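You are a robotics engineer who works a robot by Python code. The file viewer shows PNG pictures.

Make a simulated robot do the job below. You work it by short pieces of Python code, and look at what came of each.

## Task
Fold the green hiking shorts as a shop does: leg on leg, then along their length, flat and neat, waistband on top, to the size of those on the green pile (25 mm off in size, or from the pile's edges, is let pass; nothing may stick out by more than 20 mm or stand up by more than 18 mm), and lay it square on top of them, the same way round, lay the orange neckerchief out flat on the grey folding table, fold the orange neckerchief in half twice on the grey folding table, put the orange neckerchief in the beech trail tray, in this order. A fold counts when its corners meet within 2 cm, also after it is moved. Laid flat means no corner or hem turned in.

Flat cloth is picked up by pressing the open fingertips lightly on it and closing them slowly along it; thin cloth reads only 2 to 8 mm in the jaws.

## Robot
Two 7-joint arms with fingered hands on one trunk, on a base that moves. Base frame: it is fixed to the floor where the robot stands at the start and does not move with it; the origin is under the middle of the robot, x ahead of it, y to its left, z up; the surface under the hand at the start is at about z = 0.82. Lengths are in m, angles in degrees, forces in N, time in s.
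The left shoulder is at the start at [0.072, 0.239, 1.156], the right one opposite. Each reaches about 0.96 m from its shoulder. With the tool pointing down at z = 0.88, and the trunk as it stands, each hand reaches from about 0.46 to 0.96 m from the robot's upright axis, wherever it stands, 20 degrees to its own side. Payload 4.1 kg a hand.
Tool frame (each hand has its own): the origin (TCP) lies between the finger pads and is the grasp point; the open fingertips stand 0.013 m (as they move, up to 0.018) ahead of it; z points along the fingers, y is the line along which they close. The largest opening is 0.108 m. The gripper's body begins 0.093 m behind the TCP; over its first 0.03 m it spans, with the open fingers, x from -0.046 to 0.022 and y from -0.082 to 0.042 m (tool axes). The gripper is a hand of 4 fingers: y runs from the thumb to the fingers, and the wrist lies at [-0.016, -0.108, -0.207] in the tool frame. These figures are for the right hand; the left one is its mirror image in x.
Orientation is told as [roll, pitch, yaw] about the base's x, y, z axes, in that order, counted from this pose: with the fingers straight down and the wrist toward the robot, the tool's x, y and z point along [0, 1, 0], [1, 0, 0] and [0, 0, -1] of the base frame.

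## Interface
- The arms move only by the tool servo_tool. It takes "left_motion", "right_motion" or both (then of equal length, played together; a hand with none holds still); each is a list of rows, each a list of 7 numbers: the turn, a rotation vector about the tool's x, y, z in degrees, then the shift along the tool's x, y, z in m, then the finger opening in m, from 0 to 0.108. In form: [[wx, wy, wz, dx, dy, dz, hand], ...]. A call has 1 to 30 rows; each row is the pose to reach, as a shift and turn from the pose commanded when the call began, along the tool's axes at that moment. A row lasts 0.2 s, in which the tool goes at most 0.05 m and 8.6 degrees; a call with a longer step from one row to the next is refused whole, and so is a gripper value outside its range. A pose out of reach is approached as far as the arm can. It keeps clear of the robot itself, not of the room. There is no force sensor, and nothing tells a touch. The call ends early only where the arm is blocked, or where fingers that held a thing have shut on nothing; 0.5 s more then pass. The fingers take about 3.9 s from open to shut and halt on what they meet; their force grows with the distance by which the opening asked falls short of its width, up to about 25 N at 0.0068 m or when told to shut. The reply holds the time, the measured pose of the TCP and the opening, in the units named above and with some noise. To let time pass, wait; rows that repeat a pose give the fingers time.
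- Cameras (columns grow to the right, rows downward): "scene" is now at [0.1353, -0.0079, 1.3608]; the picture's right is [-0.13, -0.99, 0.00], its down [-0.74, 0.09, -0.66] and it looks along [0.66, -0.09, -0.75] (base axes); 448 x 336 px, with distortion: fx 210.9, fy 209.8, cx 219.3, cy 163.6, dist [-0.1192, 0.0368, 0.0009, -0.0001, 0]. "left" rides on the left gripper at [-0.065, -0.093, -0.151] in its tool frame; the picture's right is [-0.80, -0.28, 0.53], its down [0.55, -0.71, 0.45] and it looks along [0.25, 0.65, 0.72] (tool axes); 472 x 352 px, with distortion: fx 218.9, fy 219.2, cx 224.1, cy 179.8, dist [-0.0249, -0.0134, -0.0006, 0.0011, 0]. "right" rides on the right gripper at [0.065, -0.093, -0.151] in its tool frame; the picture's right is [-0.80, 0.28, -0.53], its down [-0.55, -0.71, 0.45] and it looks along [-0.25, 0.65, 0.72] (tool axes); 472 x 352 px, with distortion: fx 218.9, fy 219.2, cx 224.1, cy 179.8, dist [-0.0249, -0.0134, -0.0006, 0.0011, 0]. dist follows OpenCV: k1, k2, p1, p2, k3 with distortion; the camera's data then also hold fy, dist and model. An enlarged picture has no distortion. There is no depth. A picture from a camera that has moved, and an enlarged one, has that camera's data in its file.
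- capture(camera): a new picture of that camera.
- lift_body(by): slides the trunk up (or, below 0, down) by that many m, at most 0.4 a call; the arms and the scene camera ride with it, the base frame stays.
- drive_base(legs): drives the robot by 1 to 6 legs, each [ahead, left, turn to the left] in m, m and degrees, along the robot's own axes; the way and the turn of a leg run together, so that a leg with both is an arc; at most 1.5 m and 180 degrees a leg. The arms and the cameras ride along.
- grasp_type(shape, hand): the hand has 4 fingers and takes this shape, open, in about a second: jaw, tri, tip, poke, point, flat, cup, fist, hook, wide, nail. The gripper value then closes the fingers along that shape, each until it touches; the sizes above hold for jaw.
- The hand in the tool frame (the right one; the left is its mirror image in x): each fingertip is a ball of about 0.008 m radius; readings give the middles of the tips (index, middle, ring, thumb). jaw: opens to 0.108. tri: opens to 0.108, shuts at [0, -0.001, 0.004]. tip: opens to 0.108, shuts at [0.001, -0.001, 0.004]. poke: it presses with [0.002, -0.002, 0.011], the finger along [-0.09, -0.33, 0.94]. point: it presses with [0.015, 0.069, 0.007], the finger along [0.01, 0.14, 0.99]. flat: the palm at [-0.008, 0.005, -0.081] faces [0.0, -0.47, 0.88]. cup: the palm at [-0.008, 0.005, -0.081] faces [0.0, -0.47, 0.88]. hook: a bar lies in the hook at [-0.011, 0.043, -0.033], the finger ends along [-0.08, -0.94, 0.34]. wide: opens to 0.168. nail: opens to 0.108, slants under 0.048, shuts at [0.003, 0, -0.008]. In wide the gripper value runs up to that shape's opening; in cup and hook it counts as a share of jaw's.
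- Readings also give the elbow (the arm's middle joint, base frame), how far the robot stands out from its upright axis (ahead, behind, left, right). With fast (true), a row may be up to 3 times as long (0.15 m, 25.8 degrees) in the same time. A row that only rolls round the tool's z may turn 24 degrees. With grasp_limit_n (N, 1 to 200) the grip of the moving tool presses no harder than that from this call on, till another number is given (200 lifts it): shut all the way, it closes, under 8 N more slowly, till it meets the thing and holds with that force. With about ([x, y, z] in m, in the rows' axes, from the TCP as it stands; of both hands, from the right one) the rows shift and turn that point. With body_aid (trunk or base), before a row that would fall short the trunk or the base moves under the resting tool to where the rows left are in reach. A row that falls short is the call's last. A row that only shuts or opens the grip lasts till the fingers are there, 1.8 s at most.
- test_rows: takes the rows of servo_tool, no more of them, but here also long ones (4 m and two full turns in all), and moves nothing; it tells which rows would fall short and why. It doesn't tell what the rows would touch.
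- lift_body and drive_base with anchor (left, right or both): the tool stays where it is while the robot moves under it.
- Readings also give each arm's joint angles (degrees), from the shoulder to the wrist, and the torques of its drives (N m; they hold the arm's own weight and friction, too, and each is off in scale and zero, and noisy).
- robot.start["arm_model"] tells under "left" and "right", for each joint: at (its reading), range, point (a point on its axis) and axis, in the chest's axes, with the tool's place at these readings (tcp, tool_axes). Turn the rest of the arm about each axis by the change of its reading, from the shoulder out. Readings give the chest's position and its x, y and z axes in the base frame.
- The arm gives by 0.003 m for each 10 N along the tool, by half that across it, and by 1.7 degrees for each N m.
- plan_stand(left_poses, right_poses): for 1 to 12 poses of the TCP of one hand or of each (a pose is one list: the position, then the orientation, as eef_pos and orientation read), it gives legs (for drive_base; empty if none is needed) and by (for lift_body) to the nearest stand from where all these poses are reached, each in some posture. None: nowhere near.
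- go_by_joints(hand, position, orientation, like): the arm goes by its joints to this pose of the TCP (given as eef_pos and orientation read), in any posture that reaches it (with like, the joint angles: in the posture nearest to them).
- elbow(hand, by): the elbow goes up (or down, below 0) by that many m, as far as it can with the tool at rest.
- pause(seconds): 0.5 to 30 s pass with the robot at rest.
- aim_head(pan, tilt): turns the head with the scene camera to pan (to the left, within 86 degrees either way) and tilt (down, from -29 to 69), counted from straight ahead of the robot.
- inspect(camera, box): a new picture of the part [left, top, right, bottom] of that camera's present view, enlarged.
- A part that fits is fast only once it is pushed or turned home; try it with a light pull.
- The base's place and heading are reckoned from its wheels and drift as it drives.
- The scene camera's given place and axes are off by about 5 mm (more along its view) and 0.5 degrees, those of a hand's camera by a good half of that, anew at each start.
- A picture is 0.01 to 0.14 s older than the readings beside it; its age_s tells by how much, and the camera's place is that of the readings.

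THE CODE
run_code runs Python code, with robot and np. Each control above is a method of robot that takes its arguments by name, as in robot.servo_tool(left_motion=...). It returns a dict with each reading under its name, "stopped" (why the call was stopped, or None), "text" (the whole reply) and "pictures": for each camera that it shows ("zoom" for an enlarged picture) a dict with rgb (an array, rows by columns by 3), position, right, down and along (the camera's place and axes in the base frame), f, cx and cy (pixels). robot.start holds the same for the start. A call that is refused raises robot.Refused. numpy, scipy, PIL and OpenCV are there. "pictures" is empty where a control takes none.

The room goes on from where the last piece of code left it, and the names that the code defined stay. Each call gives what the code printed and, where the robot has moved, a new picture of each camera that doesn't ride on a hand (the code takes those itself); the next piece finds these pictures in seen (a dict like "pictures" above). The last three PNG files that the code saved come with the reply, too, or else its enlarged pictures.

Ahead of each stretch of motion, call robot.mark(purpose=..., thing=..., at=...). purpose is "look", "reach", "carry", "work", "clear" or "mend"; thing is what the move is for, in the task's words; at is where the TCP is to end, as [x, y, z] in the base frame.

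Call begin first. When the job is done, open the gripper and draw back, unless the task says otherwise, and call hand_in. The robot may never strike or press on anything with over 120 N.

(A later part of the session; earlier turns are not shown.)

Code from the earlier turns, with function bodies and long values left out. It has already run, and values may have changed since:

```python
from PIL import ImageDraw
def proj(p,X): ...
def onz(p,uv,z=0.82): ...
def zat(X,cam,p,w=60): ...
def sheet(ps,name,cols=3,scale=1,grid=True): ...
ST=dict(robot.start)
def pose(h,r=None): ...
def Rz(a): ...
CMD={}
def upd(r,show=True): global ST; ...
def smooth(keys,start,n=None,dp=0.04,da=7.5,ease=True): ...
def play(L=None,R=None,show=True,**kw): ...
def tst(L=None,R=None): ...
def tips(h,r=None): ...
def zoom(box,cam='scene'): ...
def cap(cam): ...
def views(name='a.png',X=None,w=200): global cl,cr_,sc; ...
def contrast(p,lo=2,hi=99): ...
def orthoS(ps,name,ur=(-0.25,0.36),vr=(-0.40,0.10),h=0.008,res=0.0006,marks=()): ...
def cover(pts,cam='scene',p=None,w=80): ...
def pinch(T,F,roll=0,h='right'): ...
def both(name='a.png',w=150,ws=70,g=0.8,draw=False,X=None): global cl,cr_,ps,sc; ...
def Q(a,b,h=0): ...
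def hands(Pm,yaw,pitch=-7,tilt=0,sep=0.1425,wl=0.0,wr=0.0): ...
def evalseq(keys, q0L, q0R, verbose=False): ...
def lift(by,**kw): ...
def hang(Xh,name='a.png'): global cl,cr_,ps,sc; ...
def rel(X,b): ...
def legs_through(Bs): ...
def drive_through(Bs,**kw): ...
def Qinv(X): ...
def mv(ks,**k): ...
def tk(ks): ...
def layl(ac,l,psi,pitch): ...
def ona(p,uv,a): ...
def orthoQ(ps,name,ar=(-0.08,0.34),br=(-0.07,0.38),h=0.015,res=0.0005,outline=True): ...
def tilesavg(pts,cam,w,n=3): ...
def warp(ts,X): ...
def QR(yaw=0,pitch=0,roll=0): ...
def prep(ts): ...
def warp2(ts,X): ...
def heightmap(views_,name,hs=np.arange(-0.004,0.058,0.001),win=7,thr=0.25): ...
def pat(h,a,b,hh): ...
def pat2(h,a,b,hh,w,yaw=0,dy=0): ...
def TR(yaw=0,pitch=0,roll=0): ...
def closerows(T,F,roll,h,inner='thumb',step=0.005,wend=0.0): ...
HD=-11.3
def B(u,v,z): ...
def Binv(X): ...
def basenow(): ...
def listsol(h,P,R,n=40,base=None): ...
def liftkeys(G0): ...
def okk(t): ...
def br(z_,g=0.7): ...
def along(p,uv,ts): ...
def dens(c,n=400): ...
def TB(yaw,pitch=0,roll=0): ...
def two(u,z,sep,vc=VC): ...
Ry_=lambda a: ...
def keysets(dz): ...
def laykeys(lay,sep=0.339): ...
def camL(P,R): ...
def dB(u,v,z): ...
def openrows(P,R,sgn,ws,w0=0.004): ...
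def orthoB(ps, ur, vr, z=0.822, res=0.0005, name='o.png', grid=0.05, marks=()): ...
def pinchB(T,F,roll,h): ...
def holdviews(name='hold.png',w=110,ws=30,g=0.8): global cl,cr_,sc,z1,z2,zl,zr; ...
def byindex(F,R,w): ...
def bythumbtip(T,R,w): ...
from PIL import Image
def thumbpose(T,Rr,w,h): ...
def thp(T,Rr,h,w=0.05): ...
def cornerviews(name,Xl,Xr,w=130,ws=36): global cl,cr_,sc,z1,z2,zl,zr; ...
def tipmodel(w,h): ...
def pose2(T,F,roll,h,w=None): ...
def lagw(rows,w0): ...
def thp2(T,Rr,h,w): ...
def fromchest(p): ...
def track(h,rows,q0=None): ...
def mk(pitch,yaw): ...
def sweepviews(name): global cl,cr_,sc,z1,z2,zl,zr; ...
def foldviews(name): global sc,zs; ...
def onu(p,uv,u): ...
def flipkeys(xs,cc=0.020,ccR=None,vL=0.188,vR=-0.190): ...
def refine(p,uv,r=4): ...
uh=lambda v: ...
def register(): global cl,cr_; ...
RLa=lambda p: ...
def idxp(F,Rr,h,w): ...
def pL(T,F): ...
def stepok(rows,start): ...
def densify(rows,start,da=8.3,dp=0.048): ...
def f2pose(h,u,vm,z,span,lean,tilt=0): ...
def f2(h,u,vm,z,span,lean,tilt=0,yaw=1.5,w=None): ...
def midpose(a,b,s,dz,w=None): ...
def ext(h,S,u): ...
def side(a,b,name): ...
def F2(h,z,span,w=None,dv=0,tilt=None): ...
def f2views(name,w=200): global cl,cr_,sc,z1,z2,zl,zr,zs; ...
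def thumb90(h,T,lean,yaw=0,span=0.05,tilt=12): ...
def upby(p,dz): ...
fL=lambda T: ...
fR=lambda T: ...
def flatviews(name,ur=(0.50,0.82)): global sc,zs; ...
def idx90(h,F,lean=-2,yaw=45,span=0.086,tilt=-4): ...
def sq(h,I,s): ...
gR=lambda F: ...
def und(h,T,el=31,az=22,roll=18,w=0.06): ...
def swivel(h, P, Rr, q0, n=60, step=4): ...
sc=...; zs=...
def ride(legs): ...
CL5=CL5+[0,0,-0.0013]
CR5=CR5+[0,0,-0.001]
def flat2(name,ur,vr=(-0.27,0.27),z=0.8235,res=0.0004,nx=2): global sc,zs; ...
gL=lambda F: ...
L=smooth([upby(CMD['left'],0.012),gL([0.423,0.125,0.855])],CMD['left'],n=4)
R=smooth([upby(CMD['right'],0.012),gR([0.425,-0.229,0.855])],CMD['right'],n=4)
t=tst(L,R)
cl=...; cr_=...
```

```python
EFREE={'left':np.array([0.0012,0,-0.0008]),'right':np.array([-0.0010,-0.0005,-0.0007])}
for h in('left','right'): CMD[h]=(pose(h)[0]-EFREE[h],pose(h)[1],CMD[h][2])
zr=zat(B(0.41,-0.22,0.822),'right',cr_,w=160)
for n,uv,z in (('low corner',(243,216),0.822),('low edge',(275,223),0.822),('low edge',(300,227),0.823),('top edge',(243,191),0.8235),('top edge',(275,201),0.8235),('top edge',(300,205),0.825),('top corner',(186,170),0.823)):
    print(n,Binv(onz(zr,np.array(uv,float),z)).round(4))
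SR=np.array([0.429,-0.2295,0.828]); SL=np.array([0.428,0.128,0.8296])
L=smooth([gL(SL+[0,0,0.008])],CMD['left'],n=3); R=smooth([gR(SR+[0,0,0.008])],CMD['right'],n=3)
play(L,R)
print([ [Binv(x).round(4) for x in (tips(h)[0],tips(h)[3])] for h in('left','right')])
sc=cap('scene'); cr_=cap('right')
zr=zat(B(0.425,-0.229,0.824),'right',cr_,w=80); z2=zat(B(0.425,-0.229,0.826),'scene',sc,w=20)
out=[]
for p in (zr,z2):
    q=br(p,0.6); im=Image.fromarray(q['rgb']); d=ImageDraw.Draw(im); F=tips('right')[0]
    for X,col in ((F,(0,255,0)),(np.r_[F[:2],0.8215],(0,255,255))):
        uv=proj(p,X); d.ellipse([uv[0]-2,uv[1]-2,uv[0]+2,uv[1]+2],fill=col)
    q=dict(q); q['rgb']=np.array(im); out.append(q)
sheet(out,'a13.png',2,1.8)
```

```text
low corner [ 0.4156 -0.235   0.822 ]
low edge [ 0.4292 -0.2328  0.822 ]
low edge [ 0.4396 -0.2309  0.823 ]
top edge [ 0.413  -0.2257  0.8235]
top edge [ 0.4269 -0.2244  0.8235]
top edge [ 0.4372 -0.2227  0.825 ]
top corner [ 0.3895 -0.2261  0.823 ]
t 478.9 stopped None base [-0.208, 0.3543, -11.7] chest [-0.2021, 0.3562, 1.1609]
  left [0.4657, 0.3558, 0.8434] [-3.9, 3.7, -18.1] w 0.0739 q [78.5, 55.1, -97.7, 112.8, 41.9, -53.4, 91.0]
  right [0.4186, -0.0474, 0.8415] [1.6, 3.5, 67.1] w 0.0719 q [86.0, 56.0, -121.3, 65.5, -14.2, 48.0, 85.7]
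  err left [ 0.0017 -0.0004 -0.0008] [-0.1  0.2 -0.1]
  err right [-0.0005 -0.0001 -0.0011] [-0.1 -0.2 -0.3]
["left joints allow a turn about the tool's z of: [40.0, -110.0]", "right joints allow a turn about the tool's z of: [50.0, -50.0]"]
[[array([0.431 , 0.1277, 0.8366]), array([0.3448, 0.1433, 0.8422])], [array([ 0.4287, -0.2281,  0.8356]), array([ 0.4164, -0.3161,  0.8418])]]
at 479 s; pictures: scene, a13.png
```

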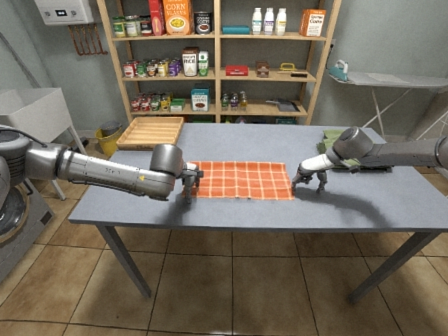

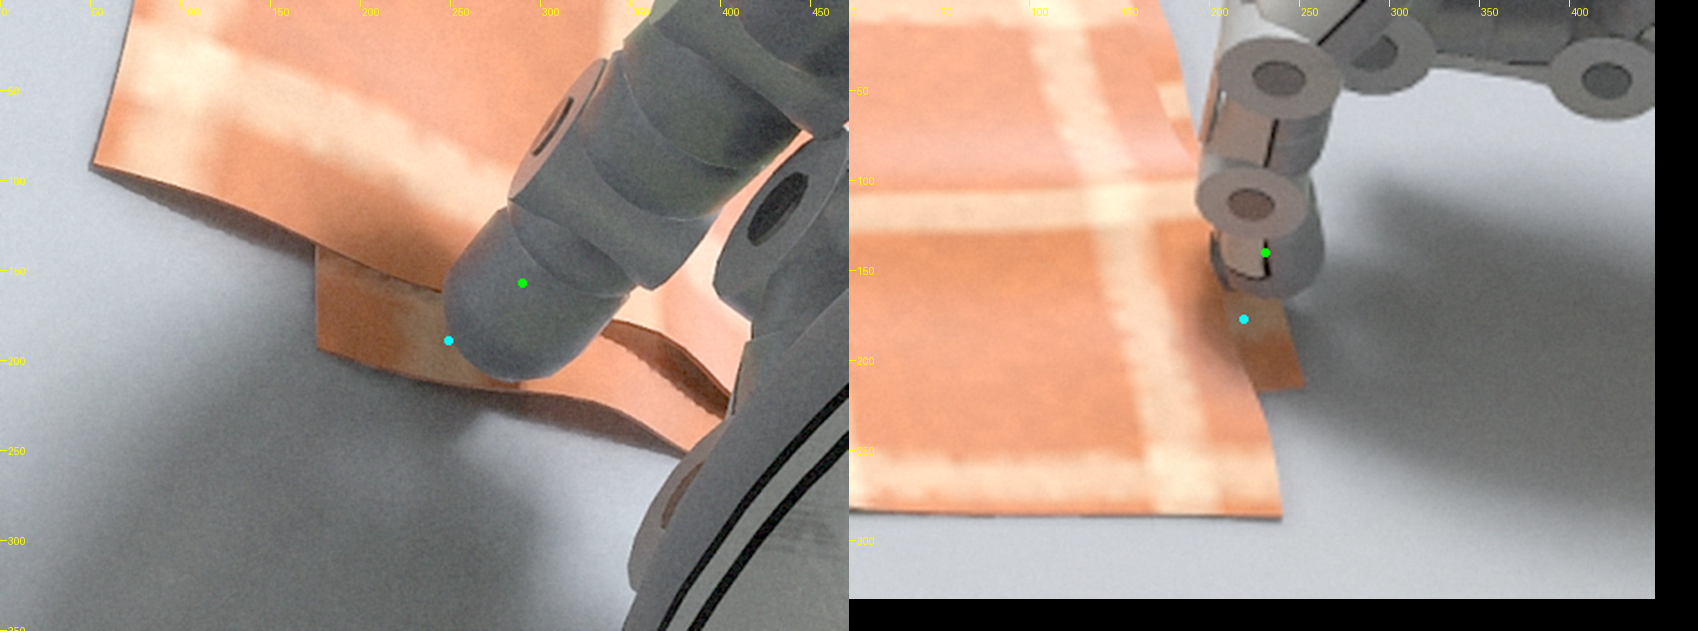

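```python
SR=np.array([0.4265,-0.2320,0.8283]); SL=np.array([0.428,0.128,0.8294])
L=[gL(SL+[0,0,0.003]),gL(SL),gL(SL),gL(SL),gL(SL)]
R=[gR(SR+[0,0,0.003]),gR(SR),gR(SR),gR(SR+[-0.003,0,0]),gR(SR+[-0.007,0,0])]
ds=[0.003,0.009,0.016,0.024,0.032,0.040,0.048,0.055,0.061,0.064]
L+=[gL(SL+[-d,0,0]) for d in ds]; R+=[gR(SR+[-0.009-d,0,0]) for d in ds]
t=tst(L,R); print(t)
if okk(t):
    robot.mark(purpose='work',thing='orange neckerchief',at=[float(x) for x in R[-1][0]])
    play(L,R)
    print([ [Binv(x).round(4) for x in (tips(h)[0],tips(h)[3])] for h in('left','right')])
    flat2('oa14.png',(0.24,0.57))
    cr_=cap('right'); cl=cap('left')
    sheet([br(zat(B(0.33,0.1,0.822),'left',cl,w=200),0.7),br(zat(B(0.345,-0.22,0.822),'right',cr_,w=120),0.7)],'a14c.png',2,1.8)
```

```text
every row is in reach
t 482.3 stopped None base [-0.208, 0.3543, -11.7] chest [-0.2031, 0.3565, 1.1625]
  left [0.4034, 0.3687, 0.8359] [-3.9, 3.4, -18.0] w 0.0759 q [74.7, 58.2, -98.0, 123.5, 33.8, -59.5, 97.9]
  right [0.3444, -0.0355, 0.8353] [1.6, 3.2, 67.0] w 0.0719 q [86.8, 65.4, -121.9, 84.1, -20.1, 37.8, 88.1]
  err left [ 0.0021 -0.0001 -0.0001] [-0.1 -0.1 -0. ]
  err right [-0.0002 -0.0005  0.0004] [ 0.1 -0.3 -0.4]
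["left joints allow a turn about the tool's z of: [60.0, -90.0]", "right joints allow a turn about the tool's z of: [210.0, -300.0]"]
[[array([0.3665, 0.1281, 0.828 ]), array([0.2811, 0.1436, 0.8344])], [array([ 0.3533, -0.2323,  0.8281]), array([ 0.3413, -0.319 ,  0.8353])]]
at 482 s; pictures: scene, oa14.png, a14c.png
```

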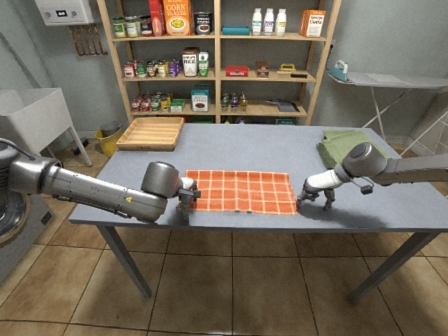

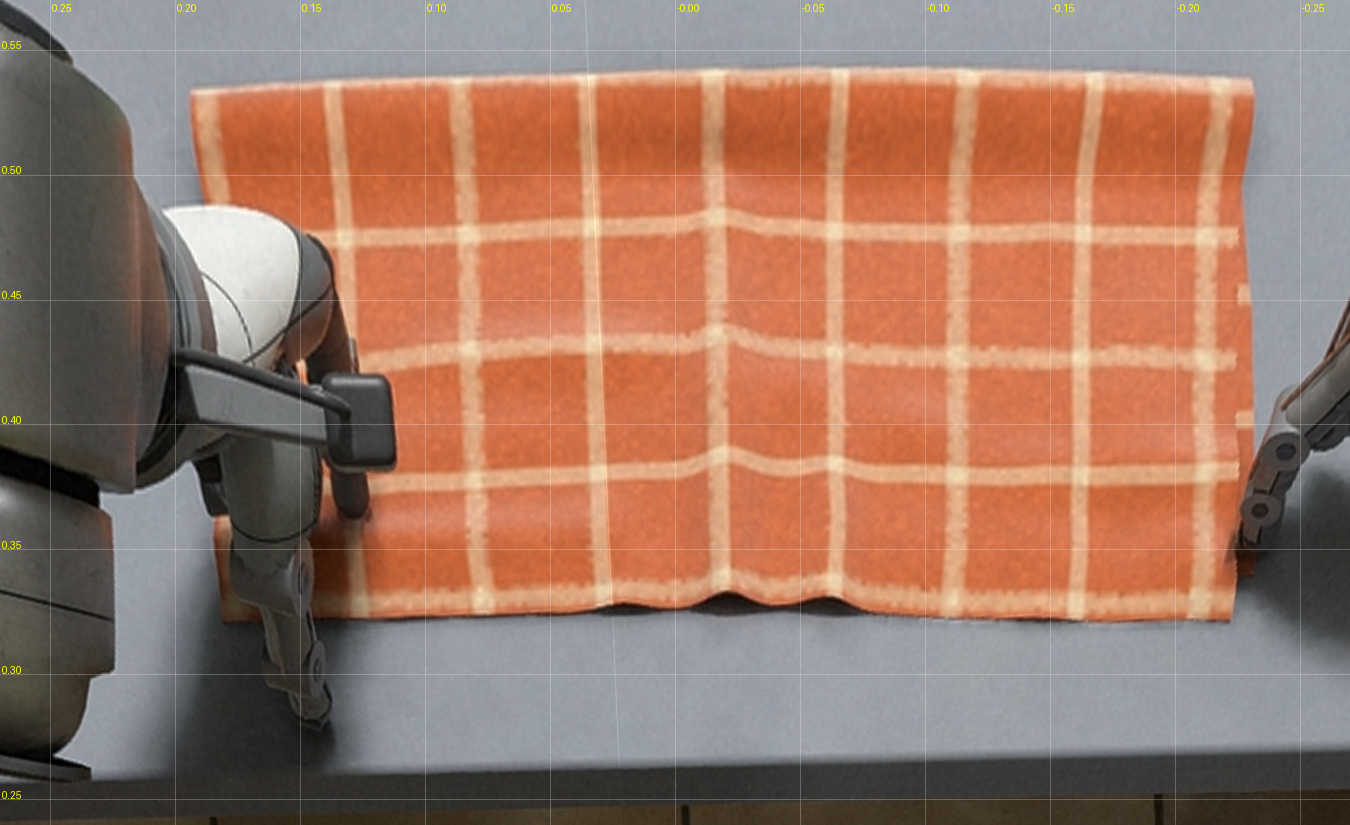

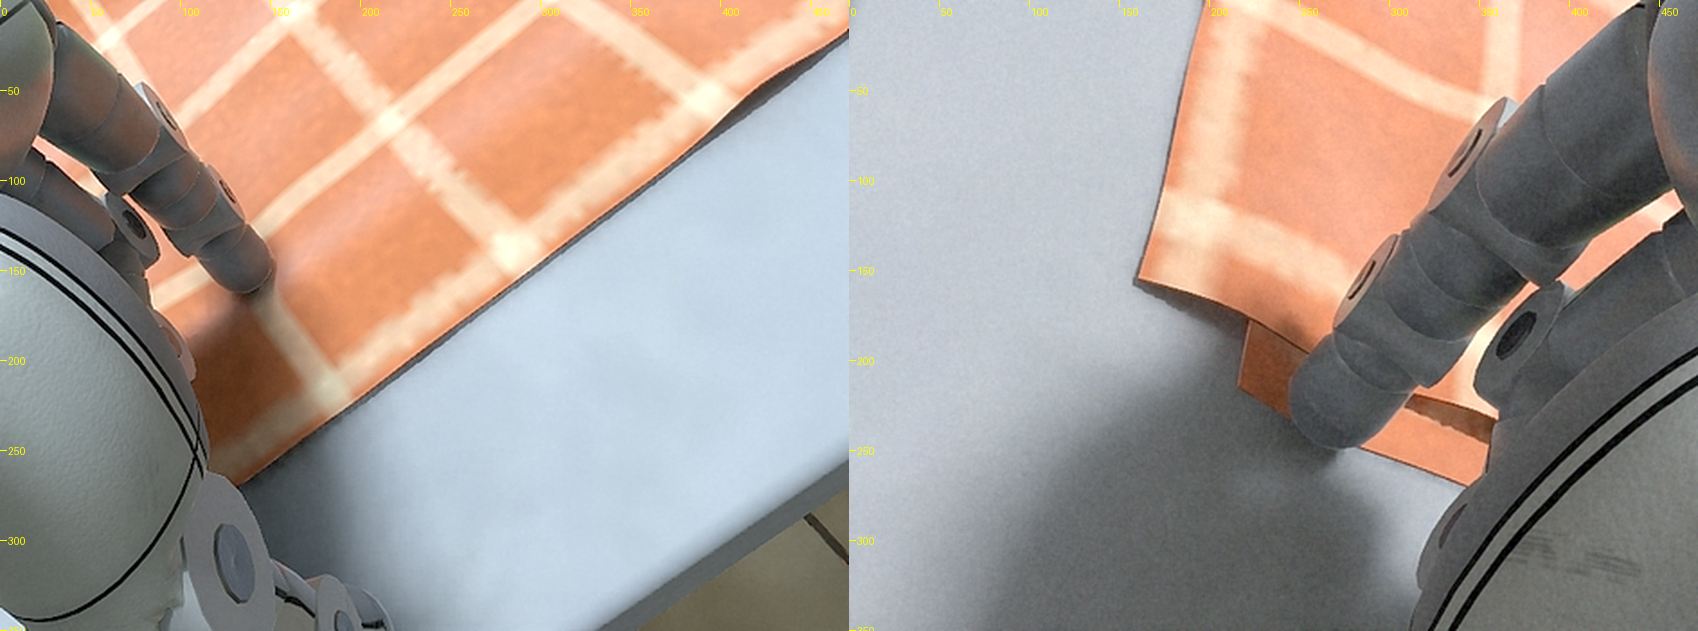

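```python
SL2=SL+[-0.064,0,0]; SR2=SR+[-0.073,0,0]
s=np.array([0.04,0.12,0.22,0.32,0.42,0.52,0.62,0.72,0.82,0.9,0.96,1.0])
L=[gL(SL2+[-0.088*k,0,0]) for k in s]; R=[gR(SR2+[-0.075*k,0,0]) for k in s]
t=tst(L,R); print(t)
if okk(t):
    play(L,R)
    SL3=SL2+[-0.088,0,0]; SR3=SR2+[-0.075,0,0]
    print([ [Binv(x).round(4) for x in (tips(h)[0],tips(h)[3])] for h in('left','right')])
    flat2('oa15.png',(0.20,0.50))
    cr_=cap('right'); cl=cap('left')
    sheet([br(cl,0.7),br(cr_,0.7)],'a15c.png',2,1.8)
```

```text
every row is in reach
t 485.1 stopped None base [-0.208, 0.3543, -11.7] chest [-0.2034, 0.3565, 1.1602]
  left [0.3169, 0.386, 0.8358] [-3.9, 3.5, -18.1] w 0.0742 q [71.0, 61.2, -99.7, 138.0, 25.3, -69.2, 105.4]
  right [0.2705, -0.0209, 0.8354] [1.6, 3.2, 67.0] w 0.0723 q [88.9, 73.5, -125.0, 99.5, -26.4, 29.9, 91.6]
  err left [ 0.0019 -0.     -0.0002] [-0.1 -0.  -0.1]
  err right [-0.0006 -0.0006  0.0005] [ 0.1 -0.3 -0.4]
["left joints allow a turn about the tool's z of: [80.0, -80.0]", "right joints allow a turn about the tool's z of: [160.0, -330.0]"]
[[array([0.2783, 0.1277, 0.829 ]), array([0.1929, 0.1437, 0.8344])], [array([ 0.278 , -0.2325,  0.8282]), array([ 0.2659, -0.3192,  0.8354])]]
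at 485 s; pictures: scene, oa15.png, a15c.png
```

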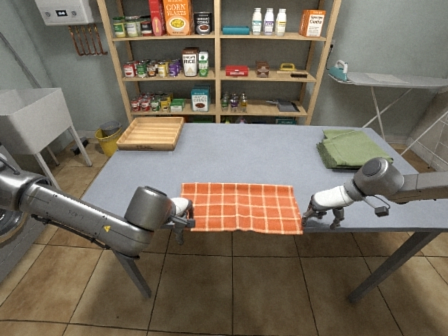

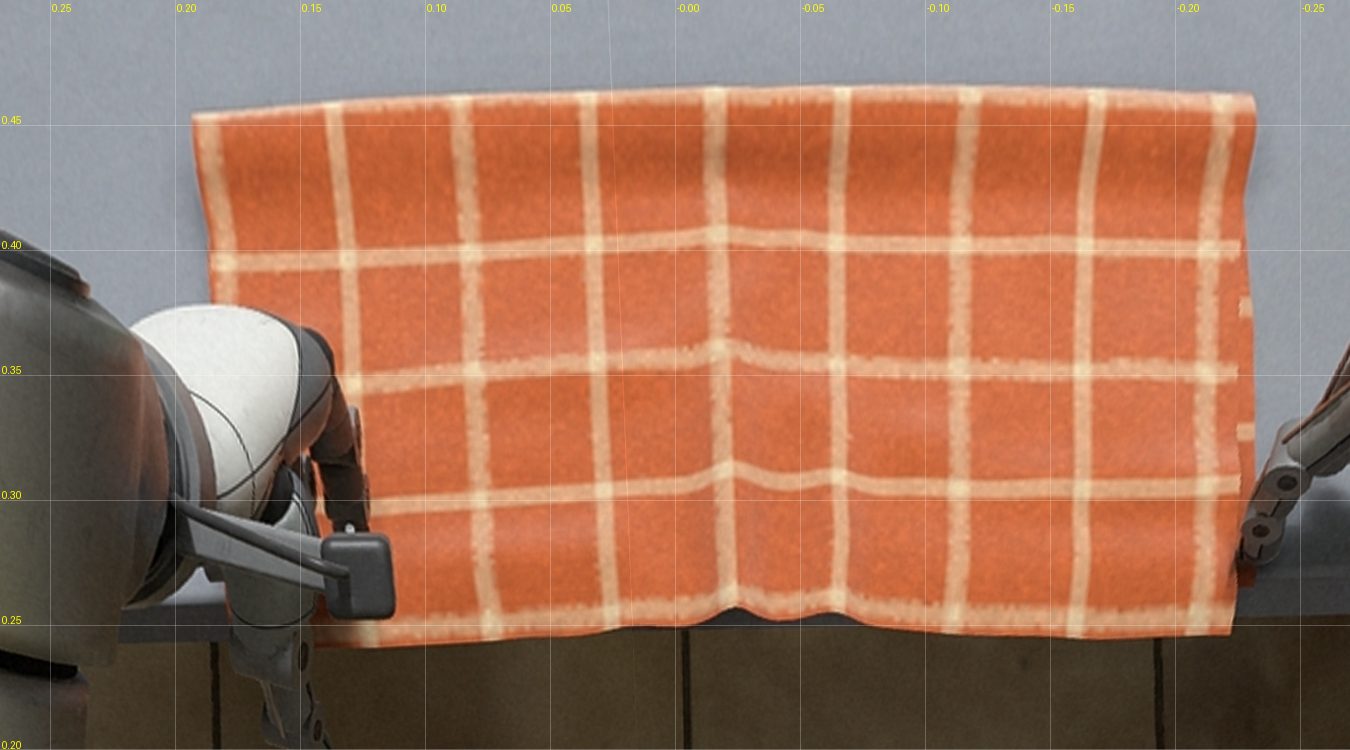

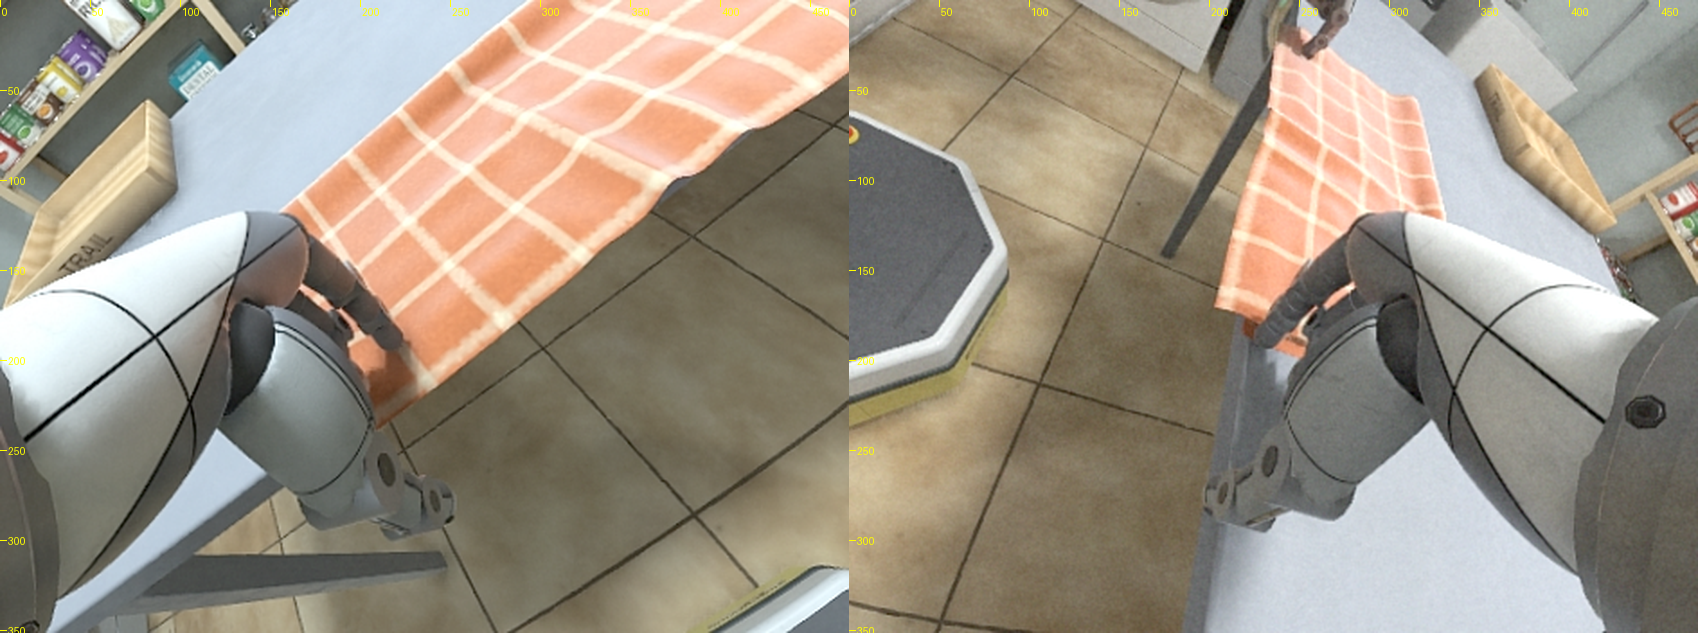

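```python
for yaw,pit,rol in ((0,70,0),(-20,70,0),(-20,60,0),(-30,75,0),(-15,85,0)):
    pe=thp2((0.232,-0.02,0.800),TB(yaw,pit,rol),'left',0.05)
    p0=upby(CMD['left'],0.015)
    k1=(p0[0]+dB(-0.05,-0.02,0.015) if False else p0[0]+Rz(HD)@np.array([-0.05,-0.02,0.015]),midpose(p0,pe,0.25,0)[1],0.065)
    k2=(pe[0]+Rz(HD)@np.array([-0.035,0.03,0.02]),midpose(p0,pe,0.8,0)[1],0.05)
    L=smooth([p0,k1,k2,pe],CMD['left'])
    tr=track('left',L)
    cam=pe[0]+pe[1]@np.array([-0.065,-0.093,-0.151])
    print(yaw,pit,rol,len(L),tst(L,None)[:160],tr[-1][0].round(0),'cam',Binv(cam).round(3),'elbow',Binv(tr[-1][2]).round(2))
```

```text
0 70 0 13 left hand would fall short: row 4, 5, 6, 7, 8, 9, 10, 11, 12, 13 (row 4: joint 3, 4 at its end (1 is at the shoulder); short by 0.019 m and 6.0 degrees; another [  59.   16. -120.   99.  -45. -124.  121.] cam [ 0.067 -0.088  0.796] elbow [0.14 0.26 0.95]
-20 70 0 13 every row is in reach [  53.   29. -113.  102.  -65.  -98.  123.] cam [ 0.053 -0.027  0.796] elbow [0.11 0.35 0.95]
-20 60 0 11 every row is in reach [  56.   31. -113.  109.  -55.  -94.  120.] cam [ 0.055 -0.028  0.824] elbow [0.12 0.36 0.97]
-30 75 0 14 left hand would fall short: row 4, 5 (row 4: joint 3, 4 at its end (1 is at the shoulder); short by 0.007 m and 2.0 degrees; another posture of the arm reaches  [  49.   34. -108.   98.  -79.  -86.  131.] cam [0.055 0.003 0.781] elbow [0.1  0.39 0.95]
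-15 85 0 15 left hand would fall short: row 4, 5, 6, 7 (row 4: joint 3, 4 at its end (1 is at the shoulder); short by 0.009 m and 3.0 degrees; another posture of the arm re [  51.   22. -115.   90.  -73. -110.  125.] cam [ 0.061 -0.045  0.753] elbow [0.11 0.31 0.92]
at 485 s; pictures: scene
```

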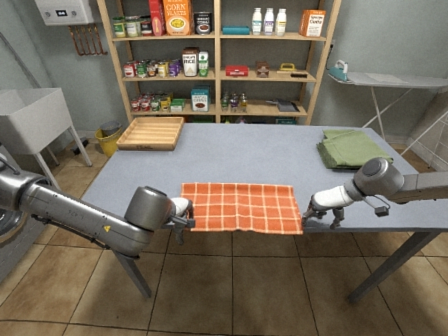

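```python
RU=TB(-20,70,0)
pe=thp2((0.232,-0.02,0.800),RU,'left',0.05)
p0=upby(CMD['left'],0.015)
k1=(p0[0]+Rz(HD)@np.array([-0.035,-0.05,0.012]),midpose(p0,pe,0.25,0)[1],0.065)
k2=(pe[0]+Rz(HD)@np.array([-0.025,0.025,0.015]),midpose(p0,pe,0.8,0)[1],0.05)
L=smooth([p0,k1,k2,pe],CMD['left'])
for r_ in L: print([Binv(r_[0]+r_[1]@k).round(3) for k in tipmodel(r_[2],'left')])
t=tst(L,None); print(t)
if okk(t):
    robot.mark(purpose='reach',thing='orange neckerchief',at=[float(x) for x in pe[0]])
    play(L,None); print(Binv(ST['left_elbow']).round(3))
    print([ [Binv(x).round(4) for x in (tips(h)[0],tips(h)[3])] for h in('left','right')])
    sc=cap('scene'); cr_=cap('right'); cl=cap('left')
    X=B(0.26,-0.02,0.82)
    z1=zat(X,'scene',sc,w=60); zl=zat(X,'left',cl,w=130); zr=zat(X,'right',cr_,w=100)
    sheet([br(zl,0.6),br(zr,0.8),br(z1,0.7),br(cl,0.7)],'a16.png',2,1.8)
```

```text
[array([0.191, 0.143, 0.851]), array([0.276, 0.127, 0.847])]
[array([0.185, 0.135, 0.853]), array([0.268, 0.119, 0.855])]
[array([0.172, 0.118, 0.853]), array([0.252, 0.102, 0.862])]
[array([0.162, 0.097, 0.851]), array([0.238, 0.081, 0.868])]
[array([0.166, 0.081, 0.846]), array([0.238, 0.065, 0.872])]
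[array([0.173, 0.065, 0.84 ]), array([0.237, 0.049, 0.875])]
[array([0.18 , 0.048, 0.834]), array([0.237, 0.032, 0.875])]
[array([0.188, 0.031, 0.827]), array([0.236, 0.017, 0.874])]
[array([0.194, 0.016, 0.822]), array([0.235, 0.003, 0.872])]
[array([0.201, 0.003, 0.817]), array([ 0.235, -0.009,  0.87 ])]
[array([ 0.21 , -0.006,  0.811]), array([ 0.239, -0.018,  0.867])]
[array([ 0.222, -0.013,  0.805]), array([ 0.246, -0.025,  0.864])]
[array([ 0.232, -0.02 ,  0.8  ]), array([ 0.253, -0.031,  0.86 ])]
every row is in reach
t 488.6 stopped None base [-0.208, 0.3543, -11.7] chest [-0.2037, 0.3557, 1.1605]
  left [0.2903, 0.2288, 0.83] [-0.3, -69.8, -30.9] w 0.0485 q [57.8, 26.3, -119.6, 101.6, -60.2, -103.3, 126.3]
  right [0.2702, -0.021, 0.835] [1.6, 3.2, 67.1] w 0.0713 q [89.0, 73.4, -125.4, 99.6, -25.9, 29.8, 91.1]
  err left [ 0.0016 -0.0004 -0.0013] [0.  0.2 0.1]
["left joints allow a turn about the tool's z of: [180.0, -130.0]"]
[0.133 0.333 0.973]
[[array([ 0.2546, -0.0313,  0.8589]), array([ 0.2336, -0.0199,  0.7977])], [array([ 0.2776, -0.2326,  0.8278]), array([ 0.2657, -0.3193,  0.835 ])]]
at 489 s; pictures: scene, a16.png
```

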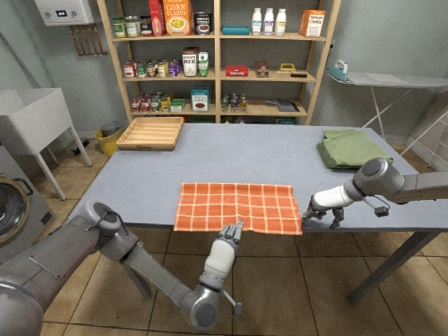

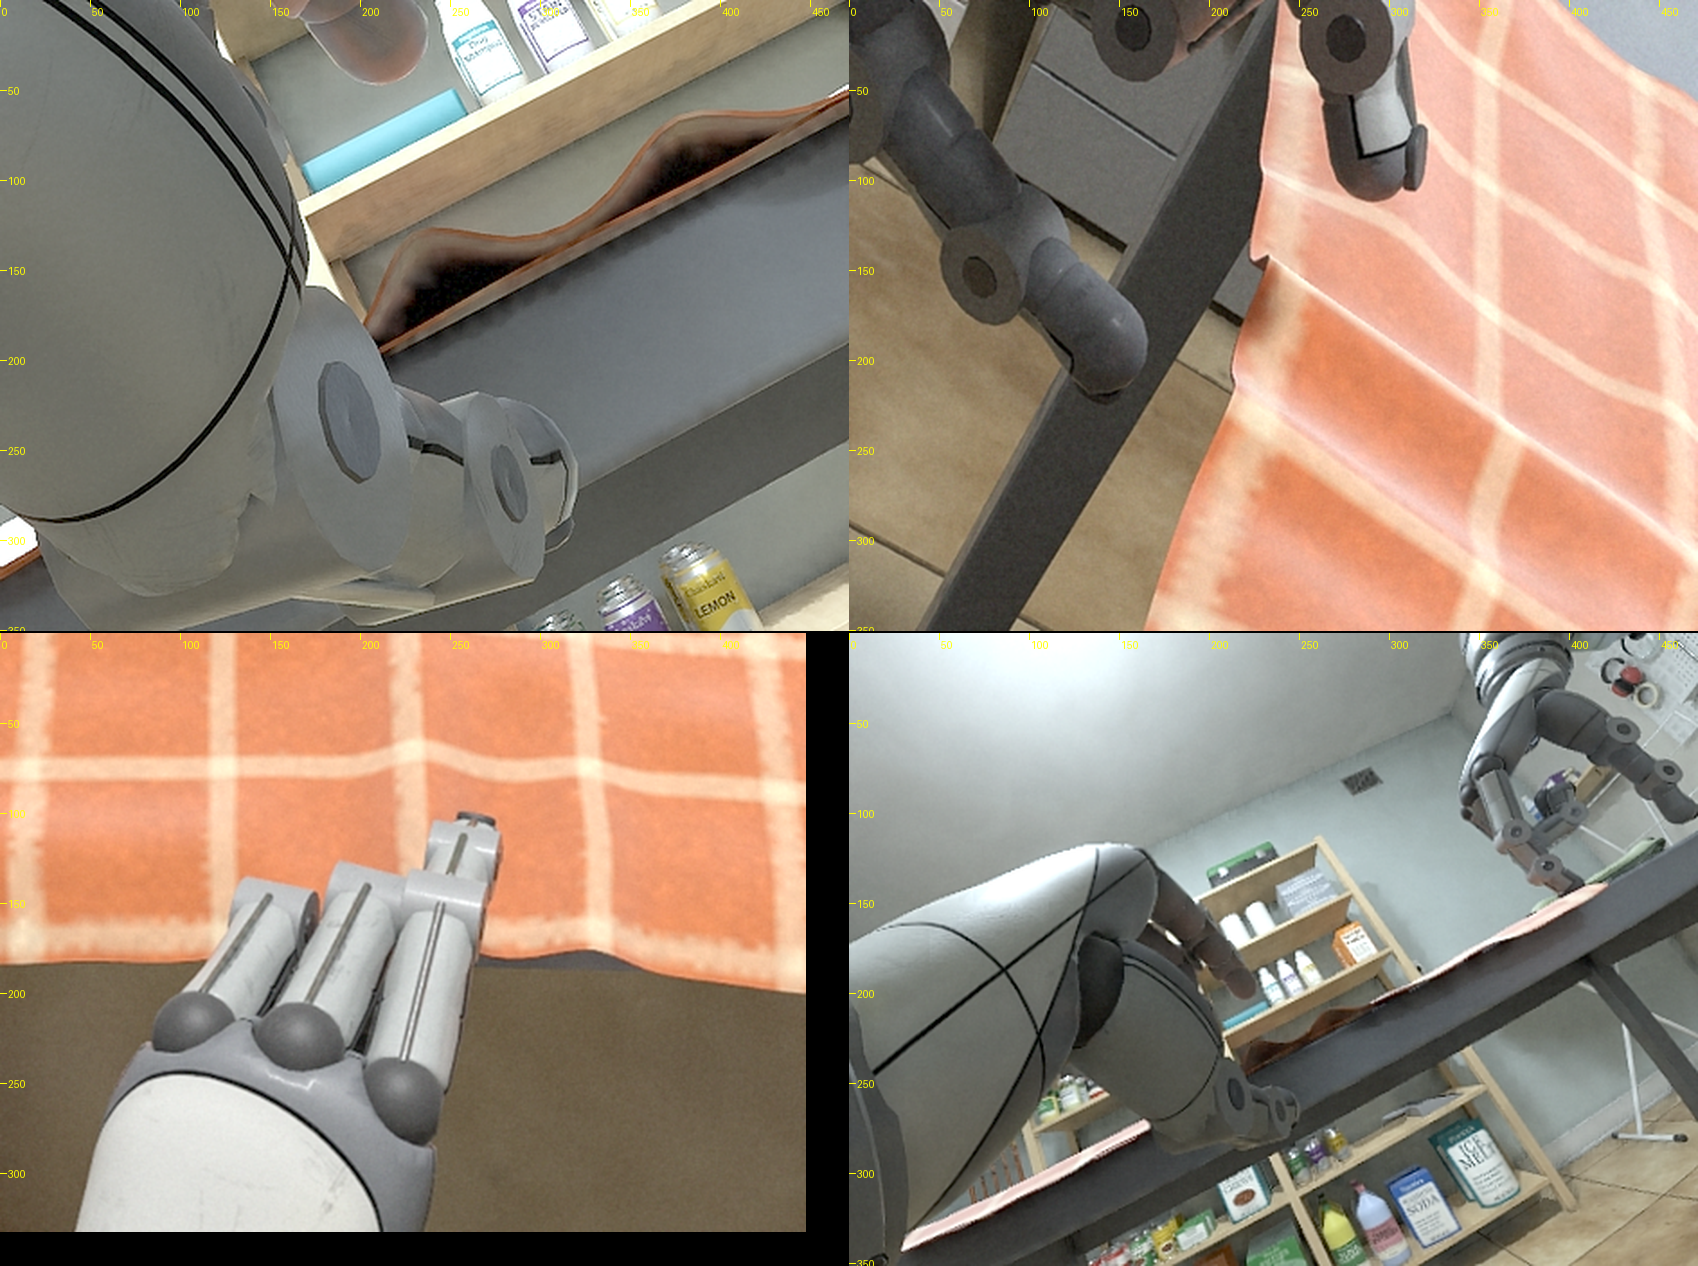

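```python
flat2('oa16.png',(0.20,0.50))
a=zoom([15,290,95,350],'left'); b=zoom([100,255,180,315],'left'); c=zoom([212,195,292,255],'left'); d=zat(B(0.25,0.17,0.815),'scene',sc,w=30)
sheet([br(a,0.9),br(b,0.9),br(c,0.55),br(d,0.8)],'a16b.png',2,1.8)
```

```text
at 489 s; pictures: oa16.png, a16b.png
```

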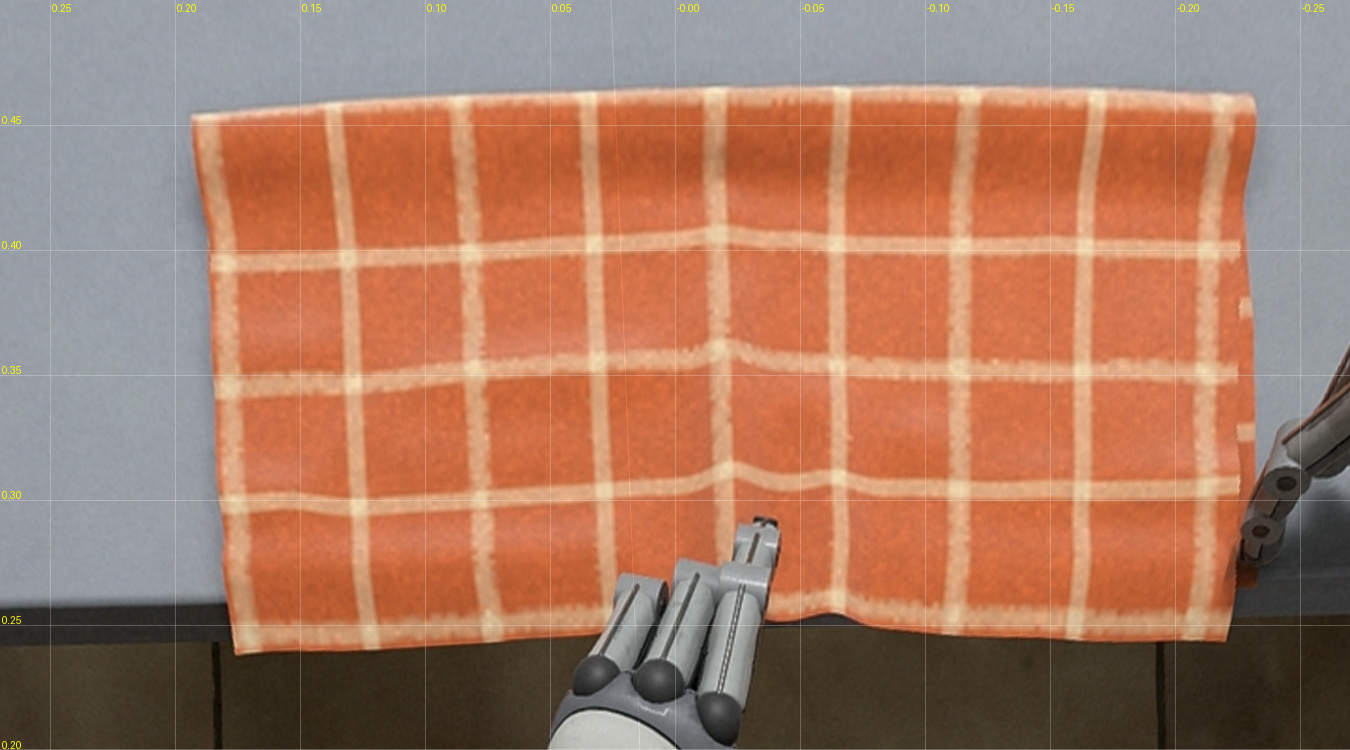

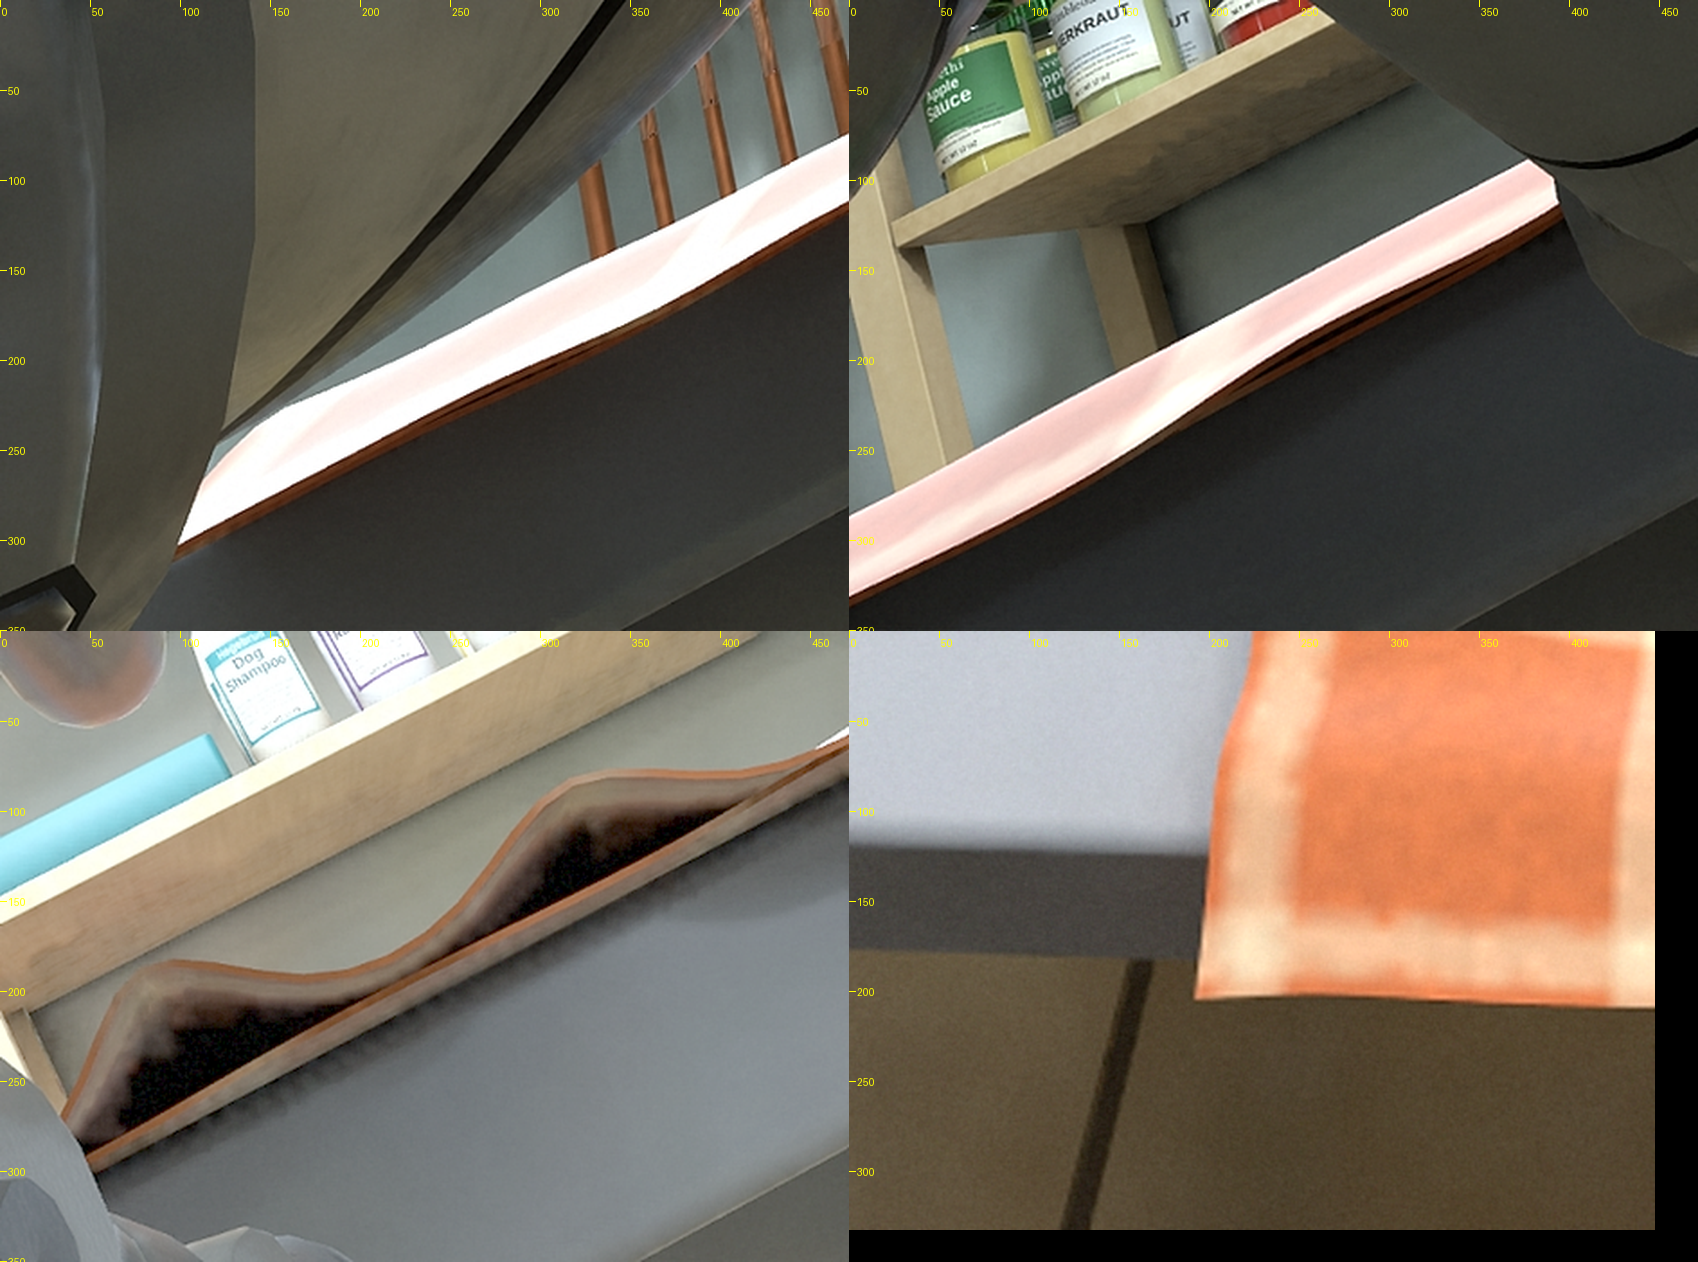

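```python
wv=0.066
ip=lambda F: idxp(F,RU,'left',wv)
F0=np.array([0.2835,0.004,0.8294])
L=[idxp((0.256,-0.022,0.853),RU,'left',0.058),ip((0.264,-0.008,0.845)),ip((0.278,0.002,0.840)),ip(F0+[0,0,0.004]),ip(F0),ip(F0)]
L+=[ip(F0+[-d,0,0]) for d in (0.002,0.005,0.009,0.012,0.014)]
for r_ in L: print([Binv(r_[0]+r_[1]@k).round(3) for k in tipmodel(r_[2],'left')])
t=tst(L,None); print(t)
if okk(t):
    robot.mark(purpose='work',thing='orange neckerchief',at=[float(x) for x in L[-1][0]])
    play(L,None)
    print([ [Binv(x).round(4) for x in (tips(h)[0],tips(h)[3])] for h in('left','right')])
    flat2('oa17.png',(0.20,0.50))
    cr_=cap('right'); cl=cap('left')
    X=B(0.255,-0.03,0.82)
    zl=zat(X,'left',cl,w=100); zr=zat(X,'right',cr_,w=100)
    sheet([br(zl,0.6),br(zr,0.8)],'a17.png',2,1.8)
```

```text
[array([ 0.233, -0.01 ,  0.785]), array([ 0.256, -0.022,  0.853])]
[array([0.239, 0.006, 0.77 ]), array([ 0.264, -0.008,  0.845])]
[array([0.253, 0.016, 0.765]), array([0.278, 0.002, 0.84 ])]
[array([0.258, 0.018, 0.758]), array([0.284, 0.004, 0.833])]
[array([0.258, 0.018, 0.754]), array([0.284, 0.004, 0.829])]
[array([0.258, 0.018, 0.754]), array([0.284, 0.004, 0.829])]
[array([0.256, 0.018, 0.754]), array([0.282, 0.004, 0.829])]
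[array([0.253, 0.018, 0.754]), array([0.278, 0.004, 0.829])]
[array([0.249, 0.018, 0.754]), array([0.274, 0.004, 0.829])]
[array([0.246, 0.018, 0.754]), array([0.271, 0.004, 0.829])]
[array([0.244, 0.018, 0.754]), array([0.27 , 0.004, 0.829])]
every row is in reach
t 491.2 stopped None base [-0.208, 0.3543, -11.7] chest [-0.2036, 0.3559, 1.1614]
  left [0.3115, 0.2613, 0.7915] [-0.4, -69.7, -30.9] w 0.0703 q [50.5, 31.2, -114.6, 95.3, -67.3, -95.7, 130.9]
  right [0.2705, -0.021, 0.8348] [1.7, 3.2, 67.1] w 0.0703 q [88.9, 73.3, -125.3, 99.5, -25.8, 29.8, 91.0]
  err left [ 0.0017 -0.0001 -0.0014] [0.  0.3 0. ]
["left joints allow a turn about the tool's z of: [210.0, -130.0]"]
[[array([0.2716, 0.0041, 0.828 ]), array([0.245 , 0.0178, 0.7519])], [array([ 0.2779, -0.2325,  0.8276]), array([ 0.266 , -0.3193,  0.8348])]]
at 491 s; pictures: scene, oa17.png, a17.png
```

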